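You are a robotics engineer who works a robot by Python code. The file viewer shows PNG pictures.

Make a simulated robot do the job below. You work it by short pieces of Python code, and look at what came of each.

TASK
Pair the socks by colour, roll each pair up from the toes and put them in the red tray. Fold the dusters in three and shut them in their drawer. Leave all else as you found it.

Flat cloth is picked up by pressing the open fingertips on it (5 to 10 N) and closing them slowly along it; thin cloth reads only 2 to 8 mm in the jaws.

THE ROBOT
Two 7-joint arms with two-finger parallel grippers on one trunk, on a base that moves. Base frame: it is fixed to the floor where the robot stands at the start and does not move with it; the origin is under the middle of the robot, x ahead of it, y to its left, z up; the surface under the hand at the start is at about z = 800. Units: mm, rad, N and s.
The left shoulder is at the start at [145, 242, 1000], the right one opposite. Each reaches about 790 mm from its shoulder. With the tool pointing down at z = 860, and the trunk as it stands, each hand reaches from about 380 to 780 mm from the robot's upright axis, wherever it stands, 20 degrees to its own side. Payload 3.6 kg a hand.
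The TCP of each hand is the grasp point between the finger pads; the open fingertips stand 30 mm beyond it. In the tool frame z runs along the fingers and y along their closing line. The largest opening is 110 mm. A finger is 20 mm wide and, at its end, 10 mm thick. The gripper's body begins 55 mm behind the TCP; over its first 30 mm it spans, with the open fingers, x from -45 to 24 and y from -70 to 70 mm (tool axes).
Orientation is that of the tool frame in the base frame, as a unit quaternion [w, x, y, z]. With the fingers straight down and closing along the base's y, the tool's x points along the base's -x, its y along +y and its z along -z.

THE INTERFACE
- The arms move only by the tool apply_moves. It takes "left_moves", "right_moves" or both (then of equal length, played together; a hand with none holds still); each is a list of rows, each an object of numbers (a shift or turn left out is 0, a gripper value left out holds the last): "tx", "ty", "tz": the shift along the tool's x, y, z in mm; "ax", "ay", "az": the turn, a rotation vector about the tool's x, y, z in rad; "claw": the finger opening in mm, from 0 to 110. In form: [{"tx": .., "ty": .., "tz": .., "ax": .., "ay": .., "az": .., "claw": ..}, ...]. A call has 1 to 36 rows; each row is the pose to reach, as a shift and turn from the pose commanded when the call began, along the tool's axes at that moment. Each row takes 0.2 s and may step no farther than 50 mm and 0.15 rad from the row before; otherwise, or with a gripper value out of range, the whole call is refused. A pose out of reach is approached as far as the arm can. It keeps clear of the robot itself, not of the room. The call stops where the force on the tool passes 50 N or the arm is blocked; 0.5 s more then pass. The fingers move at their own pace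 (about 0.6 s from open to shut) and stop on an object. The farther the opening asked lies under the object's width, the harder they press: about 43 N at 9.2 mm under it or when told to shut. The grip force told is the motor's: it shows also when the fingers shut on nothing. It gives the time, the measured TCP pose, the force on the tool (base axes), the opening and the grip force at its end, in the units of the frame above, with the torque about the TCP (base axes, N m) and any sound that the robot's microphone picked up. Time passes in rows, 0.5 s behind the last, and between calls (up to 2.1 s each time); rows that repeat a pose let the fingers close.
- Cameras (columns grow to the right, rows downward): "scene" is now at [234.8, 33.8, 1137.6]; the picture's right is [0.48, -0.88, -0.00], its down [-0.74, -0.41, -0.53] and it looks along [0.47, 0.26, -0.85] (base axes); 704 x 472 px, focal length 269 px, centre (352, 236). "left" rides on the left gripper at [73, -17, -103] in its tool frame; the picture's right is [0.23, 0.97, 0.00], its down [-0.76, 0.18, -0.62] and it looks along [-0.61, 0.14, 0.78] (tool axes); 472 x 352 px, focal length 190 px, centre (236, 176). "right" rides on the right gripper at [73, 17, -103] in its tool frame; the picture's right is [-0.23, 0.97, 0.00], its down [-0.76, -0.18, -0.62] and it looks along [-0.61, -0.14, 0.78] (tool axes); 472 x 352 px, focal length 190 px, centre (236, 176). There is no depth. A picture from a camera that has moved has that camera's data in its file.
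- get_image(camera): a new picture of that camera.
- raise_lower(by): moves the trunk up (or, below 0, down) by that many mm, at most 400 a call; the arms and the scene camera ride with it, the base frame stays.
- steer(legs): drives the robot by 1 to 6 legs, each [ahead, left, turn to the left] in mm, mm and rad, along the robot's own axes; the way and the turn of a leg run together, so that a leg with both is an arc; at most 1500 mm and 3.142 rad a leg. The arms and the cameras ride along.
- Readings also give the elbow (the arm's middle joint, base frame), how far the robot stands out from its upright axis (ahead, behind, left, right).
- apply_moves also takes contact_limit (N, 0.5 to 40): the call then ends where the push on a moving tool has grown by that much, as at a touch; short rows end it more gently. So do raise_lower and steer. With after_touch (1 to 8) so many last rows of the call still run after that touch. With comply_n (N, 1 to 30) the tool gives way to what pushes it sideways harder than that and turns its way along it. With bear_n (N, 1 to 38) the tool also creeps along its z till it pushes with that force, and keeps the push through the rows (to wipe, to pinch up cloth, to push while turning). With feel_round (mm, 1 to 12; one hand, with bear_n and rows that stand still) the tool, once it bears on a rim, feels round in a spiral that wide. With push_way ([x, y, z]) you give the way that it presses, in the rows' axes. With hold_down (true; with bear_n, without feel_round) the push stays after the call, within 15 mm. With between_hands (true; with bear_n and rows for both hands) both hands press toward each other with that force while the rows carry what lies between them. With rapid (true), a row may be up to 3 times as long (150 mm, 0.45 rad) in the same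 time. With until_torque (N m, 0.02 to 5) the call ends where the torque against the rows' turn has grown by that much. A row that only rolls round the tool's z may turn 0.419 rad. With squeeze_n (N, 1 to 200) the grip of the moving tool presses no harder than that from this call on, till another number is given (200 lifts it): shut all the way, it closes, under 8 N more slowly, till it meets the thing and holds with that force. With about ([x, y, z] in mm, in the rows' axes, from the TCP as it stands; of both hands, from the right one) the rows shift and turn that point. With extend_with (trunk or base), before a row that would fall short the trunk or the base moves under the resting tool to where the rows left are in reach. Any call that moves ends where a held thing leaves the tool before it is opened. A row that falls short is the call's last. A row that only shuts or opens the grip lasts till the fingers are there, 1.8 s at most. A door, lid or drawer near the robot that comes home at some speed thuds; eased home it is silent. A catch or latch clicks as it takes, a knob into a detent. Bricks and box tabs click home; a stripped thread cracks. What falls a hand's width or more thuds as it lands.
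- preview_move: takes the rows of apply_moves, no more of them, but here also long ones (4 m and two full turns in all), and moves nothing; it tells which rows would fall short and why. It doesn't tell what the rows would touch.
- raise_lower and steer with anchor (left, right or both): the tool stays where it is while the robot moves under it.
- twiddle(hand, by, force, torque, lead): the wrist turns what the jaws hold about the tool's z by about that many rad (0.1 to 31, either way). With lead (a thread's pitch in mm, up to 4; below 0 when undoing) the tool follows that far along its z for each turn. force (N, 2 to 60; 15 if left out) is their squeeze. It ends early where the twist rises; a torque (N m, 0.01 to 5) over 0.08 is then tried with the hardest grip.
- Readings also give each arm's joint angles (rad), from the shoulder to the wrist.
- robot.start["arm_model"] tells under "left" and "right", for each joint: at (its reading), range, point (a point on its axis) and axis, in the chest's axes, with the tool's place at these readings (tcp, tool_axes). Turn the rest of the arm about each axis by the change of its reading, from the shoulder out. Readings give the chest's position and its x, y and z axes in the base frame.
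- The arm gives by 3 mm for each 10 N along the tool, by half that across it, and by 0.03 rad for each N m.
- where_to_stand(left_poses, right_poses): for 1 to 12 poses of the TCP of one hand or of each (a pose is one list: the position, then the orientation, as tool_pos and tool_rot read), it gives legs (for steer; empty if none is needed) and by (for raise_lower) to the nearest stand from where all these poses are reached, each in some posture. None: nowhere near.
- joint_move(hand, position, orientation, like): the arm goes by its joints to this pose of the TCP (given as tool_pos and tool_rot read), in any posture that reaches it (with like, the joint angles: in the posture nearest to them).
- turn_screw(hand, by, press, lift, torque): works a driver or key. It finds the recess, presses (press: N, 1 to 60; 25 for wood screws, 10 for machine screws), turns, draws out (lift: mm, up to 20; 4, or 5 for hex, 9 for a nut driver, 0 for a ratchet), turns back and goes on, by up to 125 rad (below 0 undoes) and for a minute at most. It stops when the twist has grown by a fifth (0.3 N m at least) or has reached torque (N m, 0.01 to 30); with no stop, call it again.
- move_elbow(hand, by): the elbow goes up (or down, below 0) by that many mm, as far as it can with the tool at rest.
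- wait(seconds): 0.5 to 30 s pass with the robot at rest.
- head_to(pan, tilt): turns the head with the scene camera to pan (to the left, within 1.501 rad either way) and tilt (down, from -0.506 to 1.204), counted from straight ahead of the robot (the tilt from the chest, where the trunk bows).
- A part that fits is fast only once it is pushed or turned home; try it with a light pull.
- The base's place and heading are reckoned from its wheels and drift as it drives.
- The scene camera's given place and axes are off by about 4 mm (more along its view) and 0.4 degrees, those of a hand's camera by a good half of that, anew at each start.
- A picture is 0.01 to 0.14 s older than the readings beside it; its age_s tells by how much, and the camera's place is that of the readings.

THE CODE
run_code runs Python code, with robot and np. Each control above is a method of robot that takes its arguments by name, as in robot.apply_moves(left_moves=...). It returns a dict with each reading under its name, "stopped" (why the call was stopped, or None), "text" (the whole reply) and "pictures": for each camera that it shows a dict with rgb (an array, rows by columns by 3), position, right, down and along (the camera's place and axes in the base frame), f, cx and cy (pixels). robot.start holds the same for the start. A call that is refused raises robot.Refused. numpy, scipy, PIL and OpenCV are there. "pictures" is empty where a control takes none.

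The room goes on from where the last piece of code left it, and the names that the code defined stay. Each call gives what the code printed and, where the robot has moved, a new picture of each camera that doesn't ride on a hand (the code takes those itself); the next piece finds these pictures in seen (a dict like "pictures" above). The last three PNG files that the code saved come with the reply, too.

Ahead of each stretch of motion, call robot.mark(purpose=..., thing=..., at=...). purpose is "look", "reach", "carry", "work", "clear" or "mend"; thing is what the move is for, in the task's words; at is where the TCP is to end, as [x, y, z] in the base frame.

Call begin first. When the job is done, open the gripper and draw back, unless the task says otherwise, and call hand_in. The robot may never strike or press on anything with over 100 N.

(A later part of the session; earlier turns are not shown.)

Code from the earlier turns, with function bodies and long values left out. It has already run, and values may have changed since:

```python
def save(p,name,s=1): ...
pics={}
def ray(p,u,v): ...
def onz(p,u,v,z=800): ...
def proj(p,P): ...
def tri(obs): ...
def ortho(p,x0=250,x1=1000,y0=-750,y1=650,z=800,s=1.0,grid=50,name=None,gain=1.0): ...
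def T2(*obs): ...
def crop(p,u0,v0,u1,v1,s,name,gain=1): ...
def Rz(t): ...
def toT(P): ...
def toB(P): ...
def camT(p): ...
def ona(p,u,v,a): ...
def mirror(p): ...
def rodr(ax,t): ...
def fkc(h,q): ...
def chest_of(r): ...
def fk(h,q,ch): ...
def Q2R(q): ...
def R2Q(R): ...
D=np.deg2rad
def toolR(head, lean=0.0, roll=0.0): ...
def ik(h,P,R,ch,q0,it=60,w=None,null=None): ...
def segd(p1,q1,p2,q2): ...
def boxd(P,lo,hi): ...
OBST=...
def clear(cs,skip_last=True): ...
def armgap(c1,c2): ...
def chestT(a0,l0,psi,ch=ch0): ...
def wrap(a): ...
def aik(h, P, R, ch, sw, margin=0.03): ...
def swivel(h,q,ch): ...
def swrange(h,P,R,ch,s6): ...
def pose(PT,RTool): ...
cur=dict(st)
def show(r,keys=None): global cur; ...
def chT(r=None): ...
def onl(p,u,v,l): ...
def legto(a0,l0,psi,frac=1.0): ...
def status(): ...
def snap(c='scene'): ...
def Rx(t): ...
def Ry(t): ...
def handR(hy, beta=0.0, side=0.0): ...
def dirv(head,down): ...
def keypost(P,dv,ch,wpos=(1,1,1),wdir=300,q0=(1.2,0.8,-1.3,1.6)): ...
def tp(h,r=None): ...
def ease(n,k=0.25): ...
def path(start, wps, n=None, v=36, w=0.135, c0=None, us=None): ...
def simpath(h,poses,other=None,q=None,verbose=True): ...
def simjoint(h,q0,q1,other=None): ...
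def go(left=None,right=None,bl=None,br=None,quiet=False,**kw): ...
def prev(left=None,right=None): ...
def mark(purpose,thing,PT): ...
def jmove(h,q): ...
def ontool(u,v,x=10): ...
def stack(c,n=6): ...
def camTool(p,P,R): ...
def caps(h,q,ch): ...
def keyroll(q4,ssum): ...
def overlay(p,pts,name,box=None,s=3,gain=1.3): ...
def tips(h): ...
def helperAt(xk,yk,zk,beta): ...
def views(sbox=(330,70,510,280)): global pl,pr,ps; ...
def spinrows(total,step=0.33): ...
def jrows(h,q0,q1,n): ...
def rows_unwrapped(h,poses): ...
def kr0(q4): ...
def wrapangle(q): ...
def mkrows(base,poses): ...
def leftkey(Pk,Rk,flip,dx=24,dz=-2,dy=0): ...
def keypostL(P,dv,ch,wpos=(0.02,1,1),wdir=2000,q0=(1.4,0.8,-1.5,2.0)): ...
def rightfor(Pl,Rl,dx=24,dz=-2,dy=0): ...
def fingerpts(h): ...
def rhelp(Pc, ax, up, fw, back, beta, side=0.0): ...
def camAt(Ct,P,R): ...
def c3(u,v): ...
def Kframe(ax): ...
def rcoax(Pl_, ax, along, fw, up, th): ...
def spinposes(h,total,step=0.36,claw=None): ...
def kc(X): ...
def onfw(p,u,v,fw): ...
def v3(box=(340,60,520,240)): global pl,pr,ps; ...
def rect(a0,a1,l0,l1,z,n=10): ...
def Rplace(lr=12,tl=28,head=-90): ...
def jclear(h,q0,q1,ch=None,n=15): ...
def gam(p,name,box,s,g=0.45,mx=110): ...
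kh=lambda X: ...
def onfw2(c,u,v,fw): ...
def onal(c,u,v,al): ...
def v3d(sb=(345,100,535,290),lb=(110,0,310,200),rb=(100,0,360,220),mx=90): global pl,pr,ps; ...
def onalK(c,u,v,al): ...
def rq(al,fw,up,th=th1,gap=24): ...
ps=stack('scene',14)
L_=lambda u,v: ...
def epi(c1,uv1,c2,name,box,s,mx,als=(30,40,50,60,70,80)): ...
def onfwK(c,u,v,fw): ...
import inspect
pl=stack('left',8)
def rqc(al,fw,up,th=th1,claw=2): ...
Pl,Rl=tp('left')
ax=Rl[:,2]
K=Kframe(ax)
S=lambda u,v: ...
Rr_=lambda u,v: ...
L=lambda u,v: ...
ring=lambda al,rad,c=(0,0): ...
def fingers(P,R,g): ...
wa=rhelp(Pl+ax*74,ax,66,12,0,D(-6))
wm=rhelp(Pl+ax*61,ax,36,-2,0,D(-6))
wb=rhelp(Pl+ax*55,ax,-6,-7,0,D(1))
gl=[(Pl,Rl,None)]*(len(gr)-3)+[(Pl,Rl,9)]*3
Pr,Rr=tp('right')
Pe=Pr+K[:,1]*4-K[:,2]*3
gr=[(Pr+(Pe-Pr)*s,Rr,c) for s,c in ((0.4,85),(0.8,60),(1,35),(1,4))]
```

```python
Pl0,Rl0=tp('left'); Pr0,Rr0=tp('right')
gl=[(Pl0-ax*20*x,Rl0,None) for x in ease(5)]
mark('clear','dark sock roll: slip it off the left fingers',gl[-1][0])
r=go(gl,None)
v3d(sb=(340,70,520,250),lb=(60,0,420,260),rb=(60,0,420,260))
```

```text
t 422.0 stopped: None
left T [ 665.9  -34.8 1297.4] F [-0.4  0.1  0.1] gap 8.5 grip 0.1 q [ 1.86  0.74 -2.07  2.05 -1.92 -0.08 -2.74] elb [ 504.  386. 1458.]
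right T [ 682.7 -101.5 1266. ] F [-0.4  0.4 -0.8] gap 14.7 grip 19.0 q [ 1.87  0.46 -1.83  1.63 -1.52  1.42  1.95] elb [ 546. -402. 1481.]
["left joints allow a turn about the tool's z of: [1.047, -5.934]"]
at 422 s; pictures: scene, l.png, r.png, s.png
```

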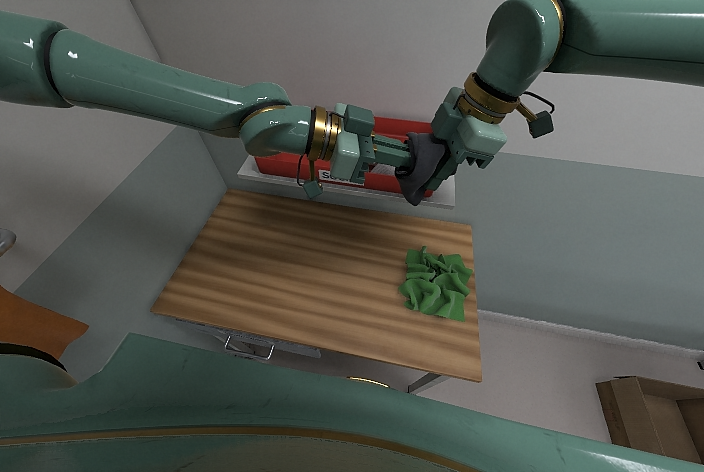

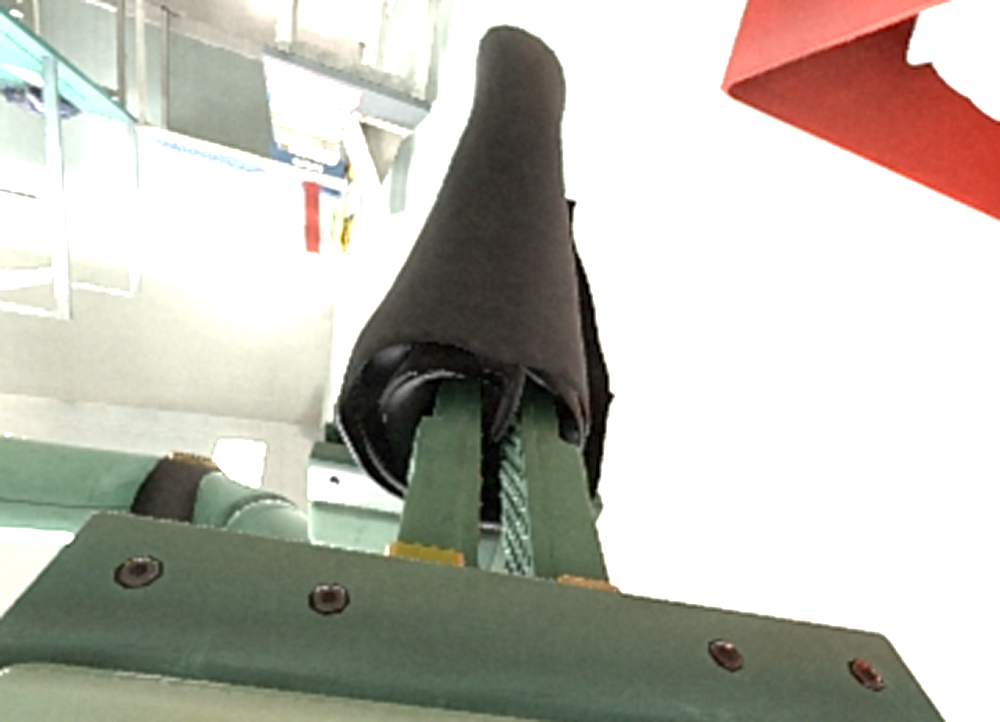

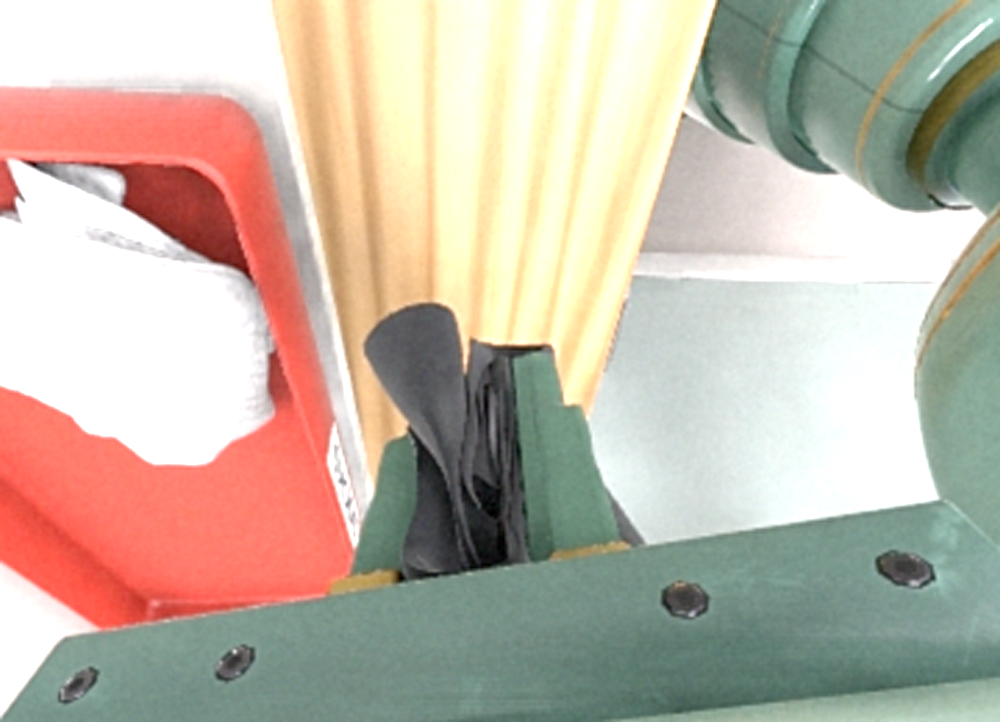

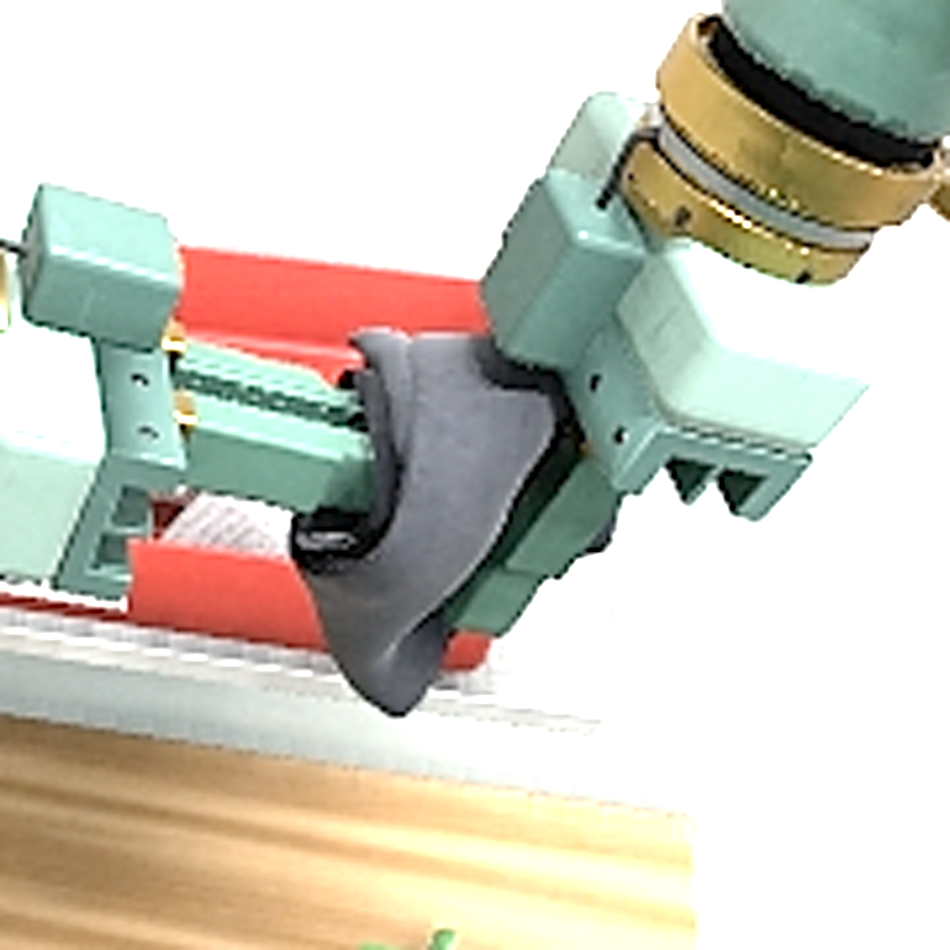

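```python
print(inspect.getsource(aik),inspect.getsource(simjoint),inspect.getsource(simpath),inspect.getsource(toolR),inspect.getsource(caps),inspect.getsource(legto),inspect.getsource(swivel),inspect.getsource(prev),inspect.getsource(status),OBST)
ch=chT(); print(ch[0],ch[1].round(2))
for P in ([540,250,1130],[560,200,1130]):
    for sw in (20,40,60):
        for q in aik('left',np.array(P,float),toolR(D(-90)),ch,D(sw)):
            if q[0]>-0.5 and abs(q[1])<1.7: print(P,sw,q.round(2),fk('left',q,ch)[2][3].round())
for lr,P in ((12,[826,125,1172]),(18,[826,130,1172]),(22,[826,135,1172])):
    R=Rplace(lr,35); print(lr,np.linalg.norm(np.array(P)-190*R[:,2]-[279,-289,1407]).round())
    for q in aik('right',np.array(P,float),R,ch,D(30)):
        if q[0]>-0.5 and abs(q[1])<1.7 and q[5]>0: print('  ',q.round(2),fk('right',q,ch)[2][3].round())
```

```text
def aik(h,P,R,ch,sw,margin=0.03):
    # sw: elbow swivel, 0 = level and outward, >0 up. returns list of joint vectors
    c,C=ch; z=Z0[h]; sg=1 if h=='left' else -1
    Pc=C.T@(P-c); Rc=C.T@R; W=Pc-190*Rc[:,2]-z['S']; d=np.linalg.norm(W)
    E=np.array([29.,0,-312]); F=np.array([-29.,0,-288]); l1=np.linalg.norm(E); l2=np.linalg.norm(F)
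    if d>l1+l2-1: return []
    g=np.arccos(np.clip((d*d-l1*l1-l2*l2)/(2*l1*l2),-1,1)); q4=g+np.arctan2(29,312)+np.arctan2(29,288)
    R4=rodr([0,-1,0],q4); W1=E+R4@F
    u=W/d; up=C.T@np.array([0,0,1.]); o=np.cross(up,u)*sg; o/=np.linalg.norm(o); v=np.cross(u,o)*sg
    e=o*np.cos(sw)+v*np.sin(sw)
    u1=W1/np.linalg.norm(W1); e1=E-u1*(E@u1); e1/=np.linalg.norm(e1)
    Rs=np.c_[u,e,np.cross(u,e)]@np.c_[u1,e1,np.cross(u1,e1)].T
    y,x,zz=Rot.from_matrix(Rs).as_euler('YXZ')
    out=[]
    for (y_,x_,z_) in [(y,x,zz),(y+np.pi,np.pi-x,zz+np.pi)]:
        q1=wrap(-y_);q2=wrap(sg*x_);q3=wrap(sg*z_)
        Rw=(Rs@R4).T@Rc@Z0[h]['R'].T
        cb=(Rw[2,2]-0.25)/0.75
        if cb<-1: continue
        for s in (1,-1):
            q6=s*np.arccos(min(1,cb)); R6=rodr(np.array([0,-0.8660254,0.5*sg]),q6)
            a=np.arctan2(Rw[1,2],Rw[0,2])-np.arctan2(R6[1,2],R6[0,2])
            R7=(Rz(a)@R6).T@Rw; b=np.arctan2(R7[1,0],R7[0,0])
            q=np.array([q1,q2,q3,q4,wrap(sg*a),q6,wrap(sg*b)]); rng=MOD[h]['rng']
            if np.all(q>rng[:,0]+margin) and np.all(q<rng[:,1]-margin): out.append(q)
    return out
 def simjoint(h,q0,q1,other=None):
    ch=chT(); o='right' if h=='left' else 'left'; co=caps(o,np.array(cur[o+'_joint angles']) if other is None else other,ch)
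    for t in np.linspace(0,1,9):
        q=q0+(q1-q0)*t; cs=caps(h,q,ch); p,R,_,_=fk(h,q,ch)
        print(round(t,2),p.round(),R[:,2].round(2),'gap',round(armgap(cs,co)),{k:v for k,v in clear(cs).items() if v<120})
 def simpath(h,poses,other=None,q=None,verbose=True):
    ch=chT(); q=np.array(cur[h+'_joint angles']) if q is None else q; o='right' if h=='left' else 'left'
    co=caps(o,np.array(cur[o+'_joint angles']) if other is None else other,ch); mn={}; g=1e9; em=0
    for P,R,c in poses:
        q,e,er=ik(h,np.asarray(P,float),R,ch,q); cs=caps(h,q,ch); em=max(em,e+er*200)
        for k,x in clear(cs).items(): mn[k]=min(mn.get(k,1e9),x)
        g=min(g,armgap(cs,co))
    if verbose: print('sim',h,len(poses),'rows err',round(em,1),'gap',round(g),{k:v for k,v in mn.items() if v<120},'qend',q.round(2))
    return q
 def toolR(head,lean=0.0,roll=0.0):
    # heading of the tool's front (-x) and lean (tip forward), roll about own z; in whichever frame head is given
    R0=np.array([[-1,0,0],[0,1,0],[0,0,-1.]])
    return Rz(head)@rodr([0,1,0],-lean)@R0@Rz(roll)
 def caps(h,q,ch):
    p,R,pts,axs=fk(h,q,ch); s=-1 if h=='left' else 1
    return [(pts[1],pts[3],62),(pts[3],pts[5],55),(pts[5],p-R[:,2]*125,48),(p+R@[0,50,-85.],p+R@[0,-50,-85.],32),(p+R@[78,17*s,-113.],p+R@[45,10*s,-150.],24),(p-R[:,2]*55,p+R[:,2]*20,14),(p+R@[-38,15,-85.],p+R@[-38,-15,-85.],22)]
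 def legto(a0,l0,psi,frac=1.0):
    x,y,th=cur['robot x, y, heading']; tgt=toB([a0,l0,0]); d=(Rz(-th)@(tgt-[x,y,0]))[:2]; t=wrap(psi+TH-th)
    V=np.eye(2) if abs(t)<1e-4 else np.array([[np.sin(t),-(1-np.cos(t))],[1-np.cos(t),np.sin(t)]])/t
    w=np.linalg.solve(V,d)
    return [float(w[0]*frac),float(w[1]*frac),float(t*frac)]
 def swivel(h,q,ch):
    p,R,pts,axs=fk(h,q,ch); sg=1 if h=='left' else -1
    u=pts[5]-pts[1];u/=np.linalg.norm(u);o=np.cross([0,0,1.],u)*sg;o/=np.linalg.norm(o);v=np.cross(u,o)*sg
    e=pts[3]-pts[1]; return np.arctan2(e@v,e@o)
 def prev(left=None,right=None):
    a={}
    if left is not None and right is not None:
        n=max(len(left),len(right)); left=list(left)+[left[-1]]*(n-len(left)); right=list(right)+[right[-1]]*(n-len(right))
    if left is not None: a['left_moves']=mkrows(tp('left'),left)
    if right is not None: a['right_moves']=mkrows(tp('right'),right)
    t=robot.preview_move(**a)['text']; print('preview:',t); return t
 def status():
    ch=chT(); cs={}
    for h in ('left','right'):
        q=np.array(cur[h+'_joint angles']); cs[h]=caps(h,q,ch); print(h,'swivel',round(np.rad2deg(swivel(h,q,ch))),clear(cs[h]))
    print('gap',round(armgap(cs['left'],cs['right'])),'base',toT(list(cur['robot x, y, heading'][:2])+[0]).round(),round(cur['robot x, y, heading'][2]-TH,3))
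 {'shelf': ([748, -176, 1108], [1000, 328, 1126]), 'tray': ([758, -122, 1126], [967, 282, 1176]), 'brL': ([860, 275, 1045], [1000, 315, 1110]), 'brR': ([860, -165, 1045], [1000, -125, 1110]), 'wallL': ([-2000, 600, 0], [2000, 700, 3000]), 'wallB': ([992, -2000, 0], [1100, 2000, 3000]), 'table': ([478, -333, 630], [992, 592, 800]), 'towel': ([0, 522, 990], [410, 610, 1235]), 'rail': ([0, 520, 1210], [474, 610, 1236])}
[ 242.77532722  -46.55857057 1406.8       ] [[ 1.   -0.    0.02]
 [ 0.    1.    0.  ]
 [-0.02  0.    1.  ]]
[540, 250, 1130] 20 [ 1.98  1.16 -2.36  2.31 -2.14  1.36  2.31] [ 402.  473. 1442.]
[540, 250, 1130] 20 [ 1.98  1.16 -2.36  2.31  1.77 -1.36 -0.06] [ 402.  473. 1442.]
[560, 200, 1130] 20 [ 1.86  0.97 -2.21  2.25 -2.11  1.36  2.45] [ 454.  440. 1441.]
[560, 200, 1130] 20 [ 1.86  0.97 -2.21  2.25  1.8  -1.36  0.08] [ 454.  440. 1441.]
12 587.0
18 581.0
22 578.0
at 422 s; pictures: none, as the robot has not moved
```

```python
def Rd(h,lean=0): return Ry(D(-lean))@toolR(D(-90 if h=='left' else 90))
print(Rd('left',45)[:,2].round(2))
def chat(a0,l0,zs,psi=0): return (np.array([a0+10,l0,zs*1.0]),Rz(psi))
keys=[('pinch',(232,-46,1180),(652,-135,835),(648,-275,835),0),('hang',(100,-46,1180),(450,100,1130),(450,-190,1130),20),('lay',(100,-46,1180),(740,100,840),(740,-190,840),0),('f1',(100,-46,1180),(570,100,845),(570,-190,845),0),('over',(100,-46,1180),(450,90,825),(450,-180,825),45),('f2',(100,-46,1180),(650,90,850),(650,-180,850),-25),('drawer',(0,30,1130),(380,370,690),(380,150,690),0)]
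for nm,b,pL,pR,ln in keys:
    ch2=chat(*b)
    for h,P in (('left',pL),('right',pR)):
        for sw in (-10,25):
            qs=[q for q in aik(h,np.array(P,float),Rd(h,ln),ch2,D(sw),margin=0) if q[0]>-0.9 and abs(q[1])<1.7]
            print(nm,h,sw,[list(q.round(2)) for q in qs] if not qs else ' | '.join(str(q.round(2)) for q in qs), fk(h,qs[0],ch2)[2][3].round() if qs else '')
```

```text
[ 0.71  0.   -0.71]
pinch left -10 [ 1.23 -0.12 -1.62  1.15 -2.4   1.71  2.35] | [ 1.23 -0.12 -1.62  1.15  1.78 -1.71  0.25] [ 549.  131. 1076.]
pinch left 25 [ 1.53 -0.21 -2.1   1.15 -1.73  1.28  2.54] | [ 1.53 -0.21 -2.1   1.15  2.12 -1.28  0.1 ] [ 561.  107. 1155.]
pinch right -10 [ 1.01  0.81 -1.33  1.81 -2.54  1.79  1.98] | [ 1.01  0.81 -1.33  1.81  1.72 -1.79 -0.05] [ 464. -495. 1061.]
pinch right 25 [ 1.64  0.72 -2.19  1.81 -1.98  1.18  2.34] | [ 1.64  0.72 -2.19  1.81  1.81 -1.18 -0.15] [ 511. -476. 1181.]
hang left -10 [ 1.66  0.69 -1.16  2.29 -2.49  2.41  2.21] | [ 1.66  0.69 -1.16  2.29  2.49 -2.41  0.91] [ 385.  373. 1214.]
hang left 25 [ 2.36  0.71 -1.92  2.29 -1.82  1.57  2.6 ] | [ 2.36  0.71 -1.92  2.29  2.25 -1.57  0.39] [ 316.  377. 1354.]
hang right -10 [ 1.66  0.68 -1.16  2.29 -2.49  2.42  2.21] | [ 1.66  0.68 -1.16  2.29  2.5  -2.42  0.91] [ 386. -463. 1214.]
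hang right 25 [ 2.35  0.7  -1.91  2.29 -1.82  1.57  2.61] | [ 2.35  0.7  -1.91  2.29  2.25 -1.57  0.39] [ 318. -468. 1354.]
lay left -10 [] 
lay left 25 [] 
lay right -10 [] 
lay right 25 [] 
f1 left -10 [ 1.17  0.52 -1.45  1.53 -2.47  1.78  2.02] | [ 1.17  0.52 -1.45  1.53  1.78 -1.78 -0.02] [ 393.  326. 1072.]
f1 left 25 [ 1.61  0.43 -2.12  1.53 -1.84  1.23  2.29] | [ 1.61  0.43 -2.12  1.53  1.98 -1.23 -0.17] [ 423.  304. 1178.]
f1 right -10 [ 1.17  0.52 -1.45  1.52 -2.47  1.78  2.02] | [ 1.17  0.52 -1.45  1.52  1.78 -1.78 -0.01] [ 394. -416. 1072.]
f1 right 25 [ 1.61  0.43 -2.12  1.52 -1.84  1.23  2.3 ] | [ 1.61  0.43 -2.12  1.52  1.98 -1.23 -0.17] [ 424. -395. 1178.]
over left -10 [ 0.94  0.69 -1.83  2.27  2.52  1.9   2.73] | [ 0.94  0.69 -1.83  2.27  0.6  -1.9   0.81] [ 334.  372. 1022.]
over left 25 [ 1.47  0.4  -2.42  2.27  2.76  1.83 -2.95] | [ 1.47  0.4  -2.42  2.27  0.77 -1.83  1.34] [ 420.  300. 1129.]
over right -10 [ 0.95  0.68 -1.83  2.26  2.52  1.91  2.73] | [ 0.95  0.68 -1.83  2.26  0.61 -1.91  0.82] [ 336. -462. 1022.]
over right 25 [ 1.47  0.39 -2.41  2.26  2.77  1.83 -2.95] | [ 1.47  0.39 -2.41  2.26  0.78 -1.83  1.35] [ 421. -389. 1129.]
f2 left -10 [] 
f2 left 25 [] 
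f2 right -10 [] 
f2 right 25 [] 
drawer left -10 [ 0.53  0.96 -0.99  1.69 -2.61  1.58  1.74] | [ 0.53  0.96 -0.99  1.69  1.46 -1.58 -0.47] [144. 513. 967.]
drawer left 25 [ 1.31  0.98 -2.07  1.69 -2.13  1.04  2.14] | [ 1.31  0.98 -2.07  1.69  1.57 -1.04 -0.44] [ 215.  516. 1067.]
drawer right -10 [ 1.06 -0.26 -1.77  0.93 -2.37  1.48  2.45] | [ 1.06 -0.26 -1.77  0.93  1.63 -1.48  0.16] [ 283. -103.  983.]
drawer right 25 [ 1.31 -0.38 -2.25  0.93 -1.72  1.13  2.6 ] | [ 1.31 -0.38 -2.25  0.93  2.04 -1.13  0.08] [ 297.  -76. 1040.]
at 422 s; pictures: none, as the robot has not moved
```

```python
ch=chT(); Pr,Rr=tp('right')
cl_=camT(pl); cs_=camT(ps); s_=950/180; t_=1000/360
S=lambda u,v:(cs_,340+u/s_,70+v/s_); L=lambda u,v:(cl_,60+u/t_,v/t_)
for nm,o in dict(heel=[S(400,715),L(505,28)],near=[S(335,570),L(342,405)],far=[S(352,338),L(608,398)]).items():
    X,e=tri(o); print(nm,(Rr.T@(X-Pr)).round(),np.round(e,1))
print((Rr).round(2))
def Rpl(head,tilt,side=0): return toolR(D(head))@Rx(D(tilt))@Ry(D(side))
print(Rplace(12,35).round(2)); print(Rpl(-90,35).round(2),Rpl(-90,-35).round(2))
for head in (-90,-70,-55,-40):
  for P in ([822,100,1172],[822,125,1172]):
    R=Rz(D(head+90))@Rplace(12,35); ok=[]
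    for sw in range(-50,61,10):
        for q in aik('right',np.array(P,float),R,ch,D(sw)):
            if q[0]>-0.5 and abs(q[1])<1.7 and q[5]>0: ok.append((sw,q.round(2)))
    print(head,P,R[:,2].round(2),[o[0] for o in ok], ok[-1][1] if ok else '')
```

```text
heel [-7. 13. 72.] [1.1 1.1]
near [-73.  35.  -1.] [2.3 2.3]
far [-51. -43.  -9.] [12.3 12.3]
[[ 0.26 -0.96 -0.08]
 [-0.92 -0.27  0.29]
 [-0.3  -0.01 -0.95]]
[[-0.    0.82  0.57]
 [ 0.98 -0.12  0.17]
 [ 0.21  0.56 -0.8 ]]
[[-0.    0.82 -0.57]
 [ 1.    0.   -0.  ]
 [ 0.   -0.57 -0.82]] [[-0.    0.82  0.57]
 [ 1.    0.    0.  ]
 [ 0.    0.57 -0.82]]
-90 [822, 100, 1172] [ 0.57  0.17 -0.8 ] [-20, -10, 0, 10, 20, 30] [ 1.64 -0.36 -2.1   0.75 -1.96  0.96 -0.43]
-90 [822, 125, 1172] [ 0.57  0.17 -0.8 ] [] 
-70 [822, 100, 1172] [ 0.48  0.36 -0.8 ] [-40, -30, -20, -10, 0, 10, 20, 30, 40, 50] [ 1.76 -0.34 -2.38  0.82 -1.27  0.59 -0.86]
-70 [822, 125, 1172] [ 0.48  0.36 -0.8 ] [-40, -30, -20, -10, 0, 10, 20, 30] [ 1.61 -0.37 -2.1   0.64 -1.6   0.78 -0.95]
-55 [822, 100, 1172] [ 0.37  0.47 -0.8 ] [-50, -40, -30, -20, -10, 0, 10, 20, 30, 40, 50] [ 1.74 -0.31 -2.4   0.76 -0.83  0.58 -1.51]
-55 [822, 125, 1172] [ 0.37  0.47 -0.8 ] [-40, -30, -20, -10, 0, 10, 20, 30] [ 1.59 -0.35 -2.11  0.57 -1.25  0.76 -1.49]
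-40 [822, 100, 1172] [ 0.24  0.55 -0.8 ] [-50, -40, -30, -20, -10, 0, 10, 20, 30, 40, 50] [ 1.66 -0.33 -2.43  0.55 -0.51  0.79 -2.15]
-40 [822, 125, 1172] [ 0.24  0.55 -0.8 ] []
at 422 s; pictures: none, as the robot has not moved
```

```python
Pl0,Rl0=tp('left'); Pr0,Rr0=tp('right')
s=ease(7)
gl=[(Pl0-ax*45*x,Rl0,None) for x in s]
gr=[(Pr0+ax*22*x,Rr0,None) for x in s]
mark('carry','dark sock roll: off the left fingers',gr[-1][0])
if 'every row' in prev(gl,gr):
    r=go(gl,gr)
v3d(sb=(330,70,530,250),lb=(60,0,420,260),rb=(60,0,420,260))
ch=chT(); q0=np.array(cur['left_joint angles'])
for P,sw in (([520,170,1130],10),([540,200,1130],10)):
    q1=[q for q in aik('left',np.array(P,float),Rd('left'),ch,D(sw)) if q[5]<0 and q[0]>0][0]; print(q1.round(2),fk('left',q1,ch)[2][3].round())
    simjoint('left',q0,q1)
```

```text
preview: every row is in reach
t 423.9 stopped: None
left T [ 653.5    6.4 1311.2] F [ 0.2 -0.  -0.2] gap 8.5 grip 0.1 q [ 2.05  0.82 -2.26  2.12 -2.1  -0.21 -2.48] elb [ 475.  409. 1492.]
right T [ 688.2 -122.3 1260. ] F [-0.3  0.4 -0.7] gap 14.7 grip 19.2 q [ 1.87  0.51 -1.84  1.63 -1.53  1.42  1.9 ] elb [ 540. -415. 1478.]
["left joints allow a turn about the tool's z of: [1.047, -5.76]", "right joints allow a turn about the tool's z of: [1.047, -4.887]"]
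[ 1.6   0.98 -1.95  2.39  1.76 -1.57  0.33] [ 456.  441. 1400.]
0.0 [ 654.    7. 1312.] [ 0.27 -0.92 -0.3 ] gap 78 {}
0.12 [ 649.   -3. 1339.] [ 0.29 -0.95 -0.11] gap 60 {}
0.25 [ 666.    5. 1360.] [ 0.44 -0.9   0.04] gap 62 {}
0.38 [ 695.   29. 1357.] [ 0.65 -0.76  0.07] gap 86 {'wallL': 116}
0.5 [ 718.   64. 1324.] [ 0.82 -0.57 -0.07] gap 131 {'wallL': 113}
0.62 [ 717.  101. 1267.] [ 0.87 -0.36 -0.34] gap 155 {'tray': 74, 'wallL': 109}
0.75 [ 680.  134. 1203.] [ 0.73 -0.19 -0.65] gap 185 {'shelf': 69, 'tray': 50, 'wallL': 105}
0.88 [ 611.  157. 1152.] [ 0.42 -0.07 -0.9 ] gap 223 {'shelf': 115, 'wallL': 101}
1.0 [ 521.  170. 1130.] [ 0.  0. -1.] gap 247 {'wallL': 97}
[ 1.6   1.07 -1.93  2.32  1.79 -1.56  0.17] [ 434.  457. 1400.]
0.0 [ 654.    7. 1312.] [ 0.27 -0.92 -0.3 ] gap 78 {}
0.12 [ 654.    2. 1341.] [ 0.31 -0.95 -0.1 ] gap 63 {}
0.25 [ 678.   16. 1363.] [ 0.47 -0.88  0.05] gap 71 {'wallL': 116}
0.38 [ 711.   48. 1360.] [ 0.69 -0.72  0.08] gap 108 {'wallL': 109}
0.5 [ 736.   91. 1328.] [ 0.86 -0.5  -0.06] gap 158 {'wallL': 103}
0.62 [ 735.  136. 1270.] [ 0.9  -0.28 -0.33] gap 176 {'tray': 74, 'wallL': 98}
0.75 [ 699.  172. 1205.] [ 0.75 -0.11 -0.65] gap 209 {'shelf': 60, 'tray': 33, 'wallL': 92}
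0.88 [ 630.  194. 1152.] [ 0.43 -0.01 -0.9 ] gap 249 {'shelf': 96, 'tray': 105, 'wallL': 86}
1.0 [ 541.  200. 1130.] [ 0.  0. -1.] gap 266 {'wallL': 81, 'towel': 117, 'rail': 114}
at 424 s; pictures: scene, l.png, r.png, s.png
```

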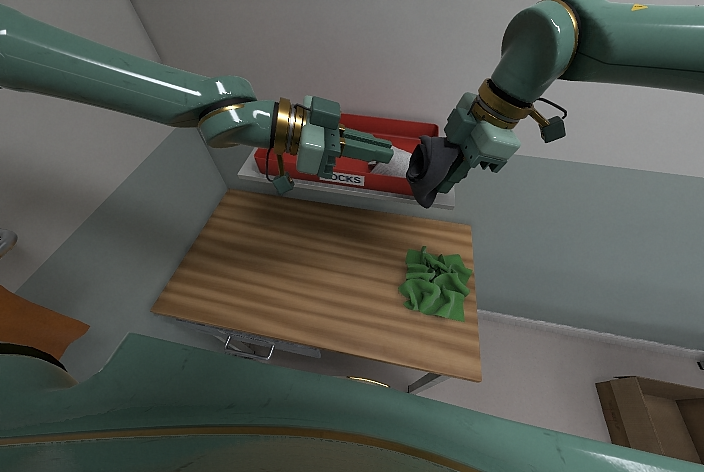

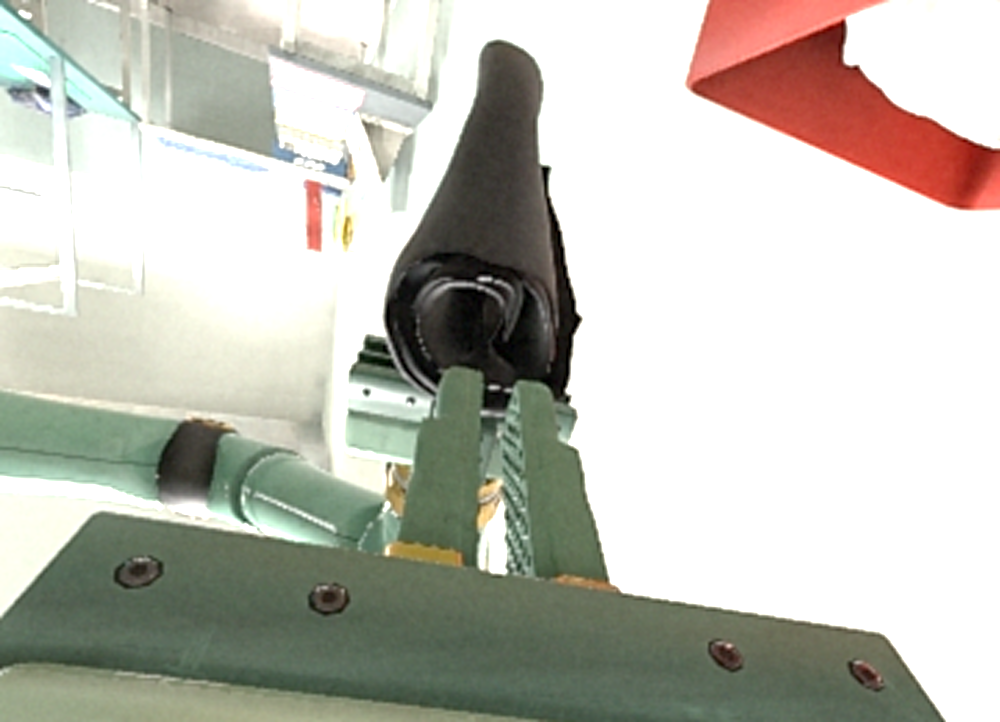

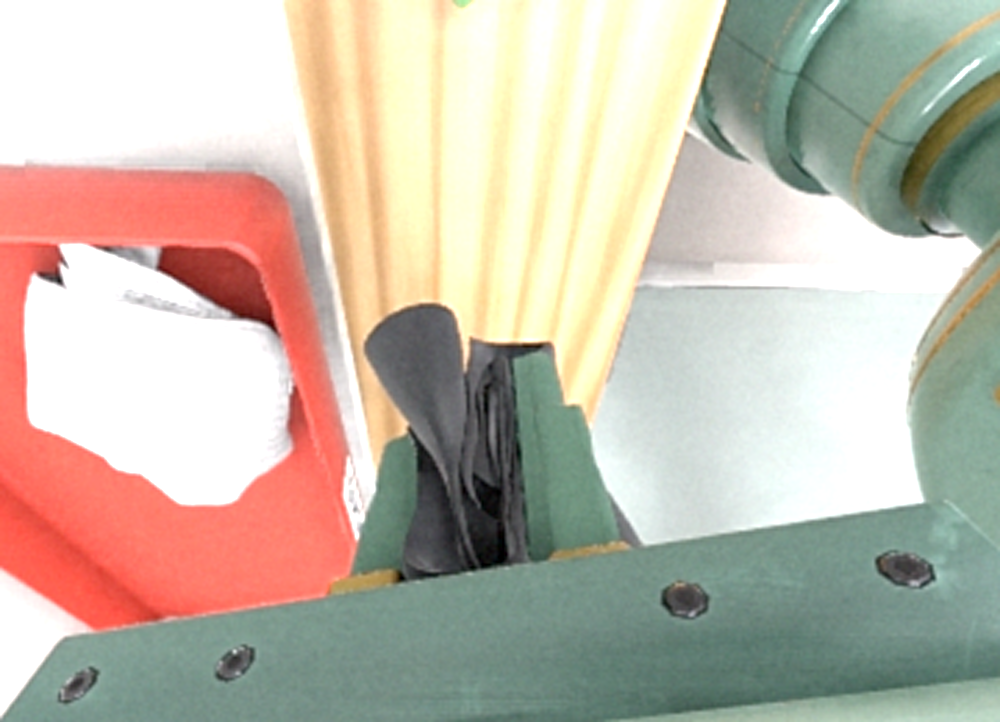

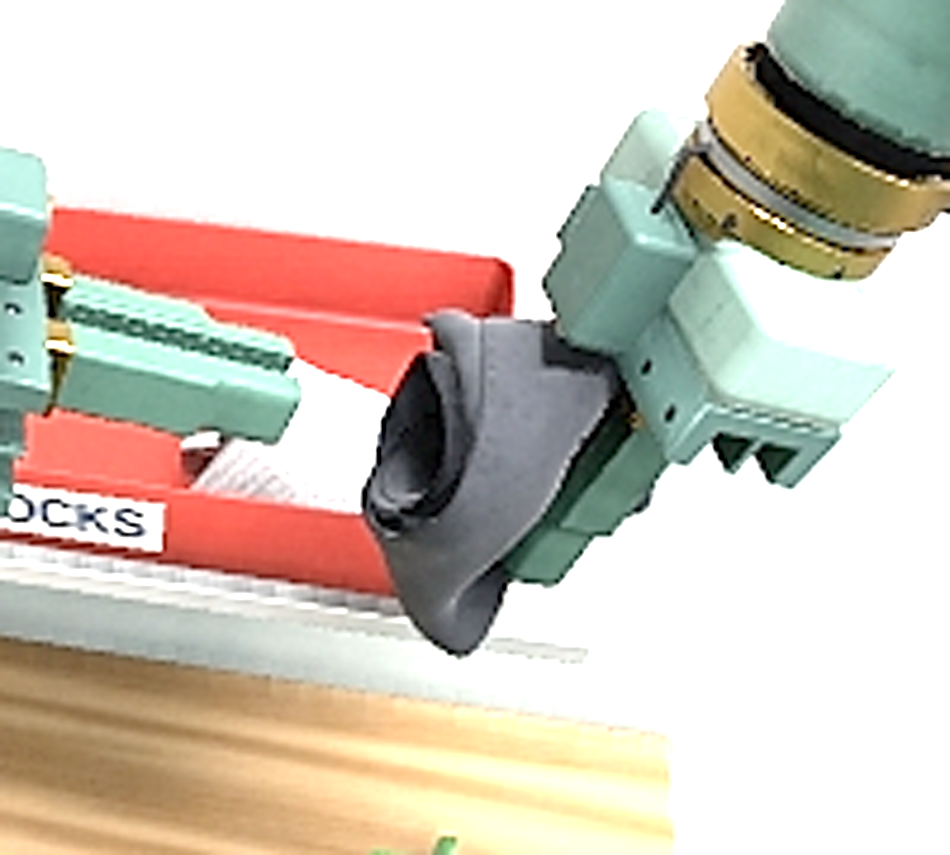

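```python
q1=[q for q in aik('left',np.array([515,155,1135.]),Rd('left'),ch,D(8)) if q[5]<0 and q[0]>0][0]; print(q1.round(2),fk('left',q1,ch)[2][3].round())
simjoint('left',q0,q1)
mark('clear','dark sock roll',[515,155,1135])
r=jmove('left',q1); status()
Pr,Rr=tp('right')
def Rpl(head,lr,tl): return Rz(D(head+90))@Rplace(lr,tl)
w1=(Pr+[8,-2,28],Rx(D(14))@Ry(D(-8))@toolR(D(135)),None)
w2=(np.array([735,-50,1290.]),Rx(D(14))@Ry(D(-14))@toolR(D(205)),None)
w3=(np.array([805,85,1262.]),Rpl(-70,12,30),None)
w4=(np.array([822,112,1212.]),Rpl(-64,12,32),None)
gr=path((Pr,Rr),[w1,w2,w3,w4],w=0.14)
print(len(gr))
rollpts=np.array([[-7,13,74],[-75,35,-1],[-75,-30,-9],[-70,0,30],[25,-20,30]])
for P,R,c in gr:
    X=P+rollpts@R.T; print(P.round(),'a',X[:,0].min().round(),X[:,0].max().round(),'l',X[:,1].min().round(),X[:,1].max().round(),'zmin',X[:,2].min().round())
simpath('right',gr); prev(None,gr)
```

```text
[ 1.57  0.94 -1.89  2.41  1.79 -1.62  0.41] [ 466.  432. 1394.]
0.0 [ 654.    7. 1312.] [ 0.27 -0.92 -0.3 ] gap 78 {}
0.12 [ 646.   -6. 1341.] [ 0.28 -0.95 -0.1 ] gap 57 {}
0.25 [ 6.630e+02 -1.000e+00  1.363e+03] [ 0.43 -0.9   0.06] gap 57 {}
0.38 [ 691.   20. 1361.] [ 0.64 -0.77  0.08] gap 77 {}
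0.5 [ 714.   52. 1329.] [ 0.81 -0.58 -0.06] gap 118 {'wallL': 117}
0.62 [ 712.   87. 1272.] [ 0.86 -0.38 -0.33] gap 144 {'tray': 79, 'wallL': 115}
0.75 [ 676.  117. 1207.] [ 0.73 -0.21 -0.65] gap 172 {'shelf': 75, 'tray': 56, 'wallL': 112}
0.88 [ 606.  140. 1156.] [ 0.42 -0.08 -0.9 ] gap 210 {'wallL': 109}
1.0 [ 516.  155. 1135.] [ 0.  0. -1.] gap 236 {'wallL': 106, 'rail': 119}
t 428.8 stopped: None
left T [ 515.3  155.  1135.3] F [ 0.2  0.3 -0.2] gap 8.5 grip 0.1 q [ 1.56  0.94 -1.89  2.41  1.79 -1.62  0.41] elb [ 466.  433. 1393.]
right T [ 688.  -121.9 1259.7] F [-0.1  0.4 -0.8] gap 14.7 grip 18.7 q [ 1.88  0.51 -1.87  1.63 -1.5   1.4   1.9 ] elb [ 540. -414. 1482.]
left swivel 8 {'shelf': 174, 'tray': 166, 'brL': 305, 'brR': 390, 'wallL': 106, 'wallB': 395, 'table': 389, 'towel': 129, 'rail': 118}
right swivel 16 {'shelf': 117, 'tray': 84, 'brL': 434, 'brR': 205, 'wallL': 686, 'wallB': 219, 'table': 509, 'towel': 676, 'rail': 653}
gap 236 base [232. -47.   0.] 0.008
31
[ 688. -122. 1262.] a 633.0 713.0 l -130.0 -48.0 zmin 1193.0
[ 689. -123. 1265.] a 631.0 715.0 l -130.0 -48.0 zmin 1195.0
[ 689. -123. 1269.] a 628.0 717.0 l -129.0 -48.0 zmin 1199.0
[ 691. -124. 1275.] a 625.0 720.0 l -128.0 -48.0 zmin 1203.0
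[ 692. -124. 1281.] a 622.0 724.0 l -127.0 -49.0 zmin 1208.0
[ 694. -124. 1286.] a 620.0 728.0 l -124.0 -51.0 zmin 1212.0
[ 696. -124. 1288.] a 619.0 732.0 l -121.0 -54.0 zmin 1214.0
[ 699. -122. 1288.] a 619.0 736.0 l -115.0 -56.0 zmin 1214.0
[ 703. -117. 1289.] a 621.0 739.0 l -110.0 -57.0 zmin 1214.0
[ 707. -110. 1289.] a 625.0 742.0 l -113.0 -57.0 zmin 1214.0
[ 711. -101. 1289.] a 632.0 745.0 l -115.0 -56.0 zmin 1214.0
[ 716.  -91. 1290.] a 639.0 748.0 l -116.0 -54.0 zmin 1215.0
[ 721.  -80. 1290.] a 644.0 750.0 l -115.0 -53.0 zmin 1215.0
[ 726.  -69. 1290.] a 646.0 753.0 l -113.0 -40.0 zmin 1216.0
[ 731.  -58. 1290.] a 650.0 755.0 l -111.0 -26.0 zmin 1216.0
[ 736.  -48. 1290.] a 656.0 756.0 l -108.0 -13.0 zmin 1217.0
[ 741.  -38. 1290.] a 663.0 763.0 l -104.0 -2.0 zmin 1217.0
[ 747.  -27. 1289.] a 672.0 772.0 l -99.0 11.0 zmin 1218.0
[ 753.  -15. 1288.] a 682.0 781.0 l -91.0 23.0 zmin 1218.0
[ 758.   -3. 1287.] a 694.0 790.0 l -82.0 35.0 zmin 1218.0
[ 765.    9. 1285.] a 707.0 799.0 l -71.0 47.0 zmin 1218.0
[ 771.   22. 1282.] a 721.0 808.0 l -58.0 59.0 zmin 1217.0
[ 778.   35. 1279.] a 737.0 817.0 l -44.0 71.0 zmin 1215.0
[ 785.   49. 1275.] a 754.0 826.0 l -27.0 83.0 zmin 1213.0
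[ 792.   62. 1271.] a 771.0 834.0 l -12.0 95.0 zmin 1210.0
[ 799.   75. 1266.] a 787.0 848.0 l -2.0 106.0 zmin 1207.0
[ 805.   85. 1262.] a 792.0 860.0 l 7.0 114.0 zmin 1204.0
[ 811.   95. 1250.] a 797.0 867.0 l 17.0 123.0 zmin 1193.0
[ 816.  102. 1233.] a 801.0 874.0 l 25.0 131.0 zmin 1176.0
[ 820.  108. 1220.] a 805.0 879.0 l 31.0 137.0 zmin 1164.0
[ 822.  112. 1212.] a 807.0 882.0 l 34.0 140.0 zmin 1156.0
sim right 31 rows err 0.0 gap 140 {'shelf': 55, 'tray': 5} qend [ 1.64 -0.28 -1.89  0.69 -1.66  0.95 -1.22]
preview: every row is in reach
at 429 s; pictures: scene
```

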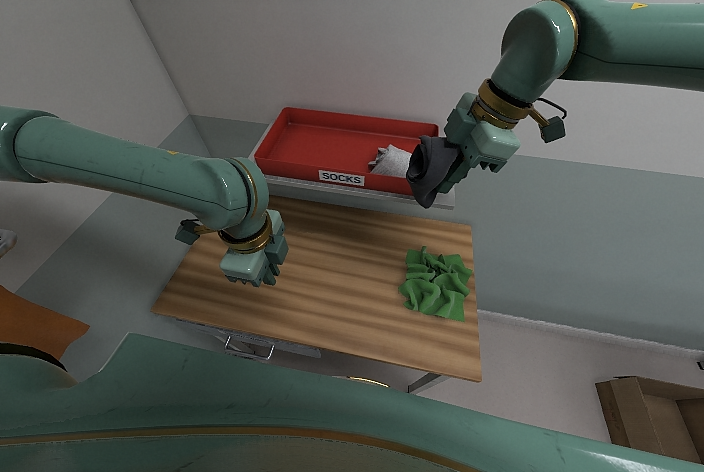

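```python
pics['dustview']=stack('scene',3)
mark('carry','dark sock roll into the red tray',[820,112,1172])
r=go(None,gr)
v3d(sb=(260,30,460,200),lb=(60,0,472,352),rb=(60,0,420,260),mx=150)
```

```text
t 435.6 stopped: None
left T [ 515.4  155.1 1135.3] F [ 0.3 -0.2 -0.1] gap 8.5 grip 0.0 q [ 1.56  0.94 -1.89  2.41  1.79 -1.62  0.41] elb [ 466.  433. 1394.]
right T [ 822.9  111.3 1211.3] F [ 0.3  0.6 -1. ] gap 13.8 grip 20.4 q [ 1.64 -0.27 -1.89  0.7  -1.68  0.94 -1.2 ] elb [ 556. -177. 1412.]
["right joints allow a turn about the tool's z of: [4.189, -1.745]"]
at 437 s; pictures: scene, l.png, r.png, s.png
```

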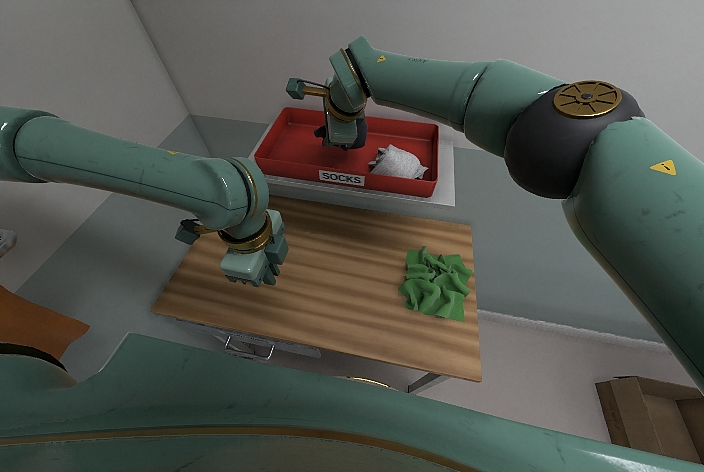

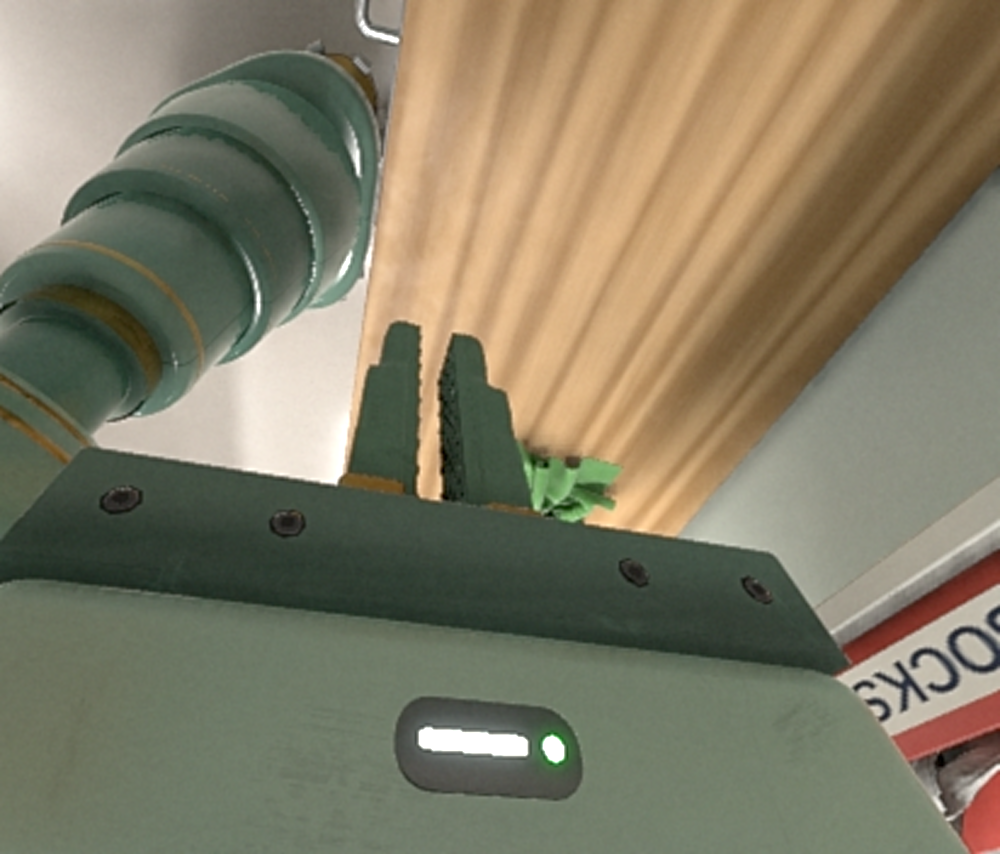

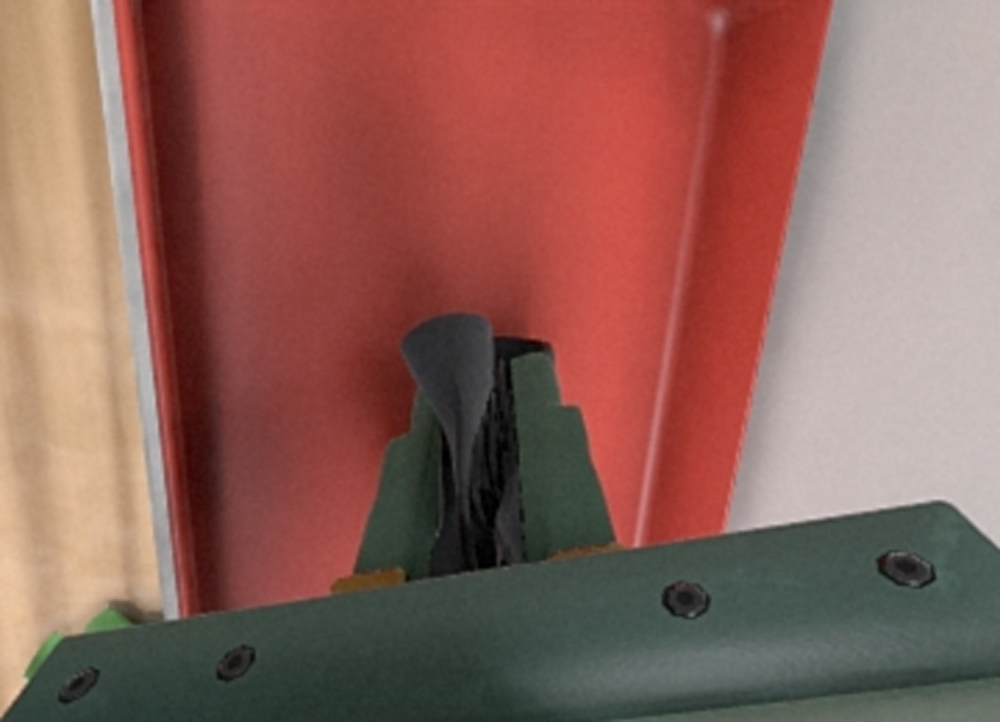

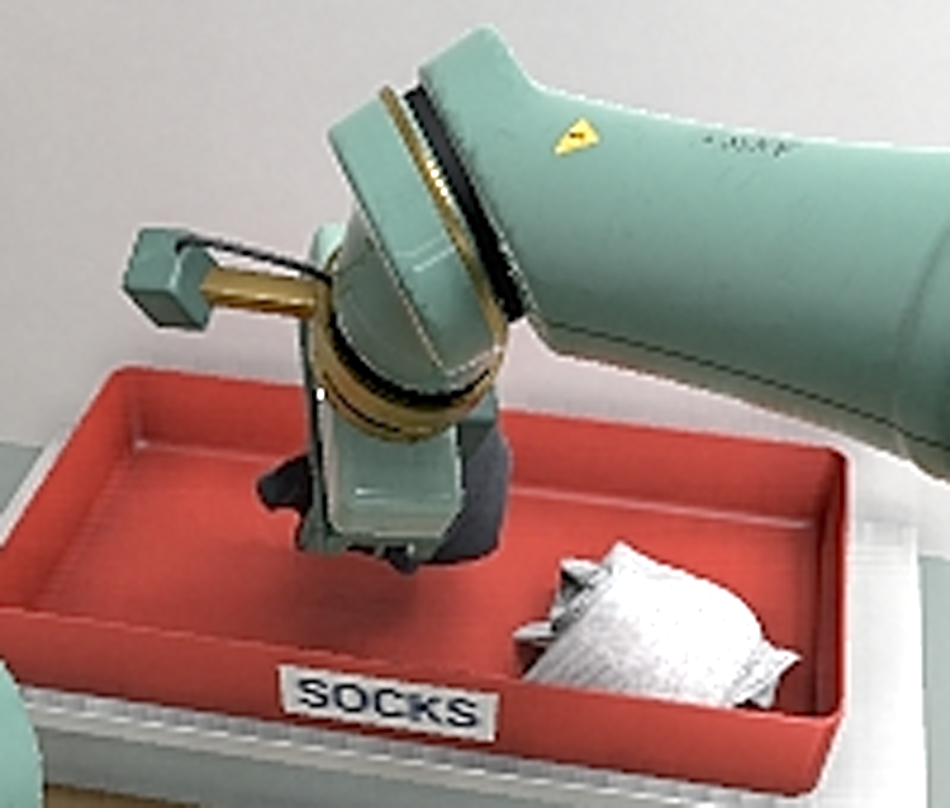

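```python
Pr,Rr=tp('right')
Pe=np.array([822,112,1174.]); Re=Rpl(-64,12,35)
for x in (-45,-24,24):
    X=np.array([Pe+Re@[x,y,-55] for y in np.linspace(-70,0,36)]); m=(X[:,0]>752)&(X[:,0]<775)
    print(x,X[0].round(),'min z over rim',X[m,2].min().round() if m.any() else None)
print('finger tip',(Pe+Re@[-10,-17,30]).round(),'heel',(Pe+Re@[-7,13,72]).round())
gr=path((Pr,Rr),[(Pe,Re,None)],n=6)
if 'every row' in prev(None,gr):
    r=go(None,gr,contact_limit=5)
    v3d(sb=(260,30,460,200),lb=(60,0,472,352),rb=(60,0,420,260),mx=150)
```

```text
-45 [ 762.   33. 1169.] min z over rim 1169.0
-24 [ 753.   51. 1174.] min z over rim 1174.0
24 [ 732.   93. 1184.] min z over rim 1198.0
finger tip [ 826.  111. 1138.] heel [ 867.  138. 1122.]
preview: every row is in reach
t 439.1 stopped: None
left T [ 515.4  155.3 1135.2] F [ 0.1 -0.4 -0.3] gap 8.5 grip 0.0 q [ 1.56  0.94 -1.89  2.41  1.79 -1.62  0.41] elb [ 466.  433. 1394.]
right T [ 821.6  112.3 1173.8] F [ 0.5  0.9 -0.5] gap 13.8 grip 20.5 q [ 1.57 -0.26 -1.93  0.74 -1.74  0.82 -1.09] elb [ 556. -180. 1392.]
["right joints allow a turn about the tool's z of: [4.189, -1.92]"]
at 440 s; pictures: scene, l.png, r.png, s.png
```

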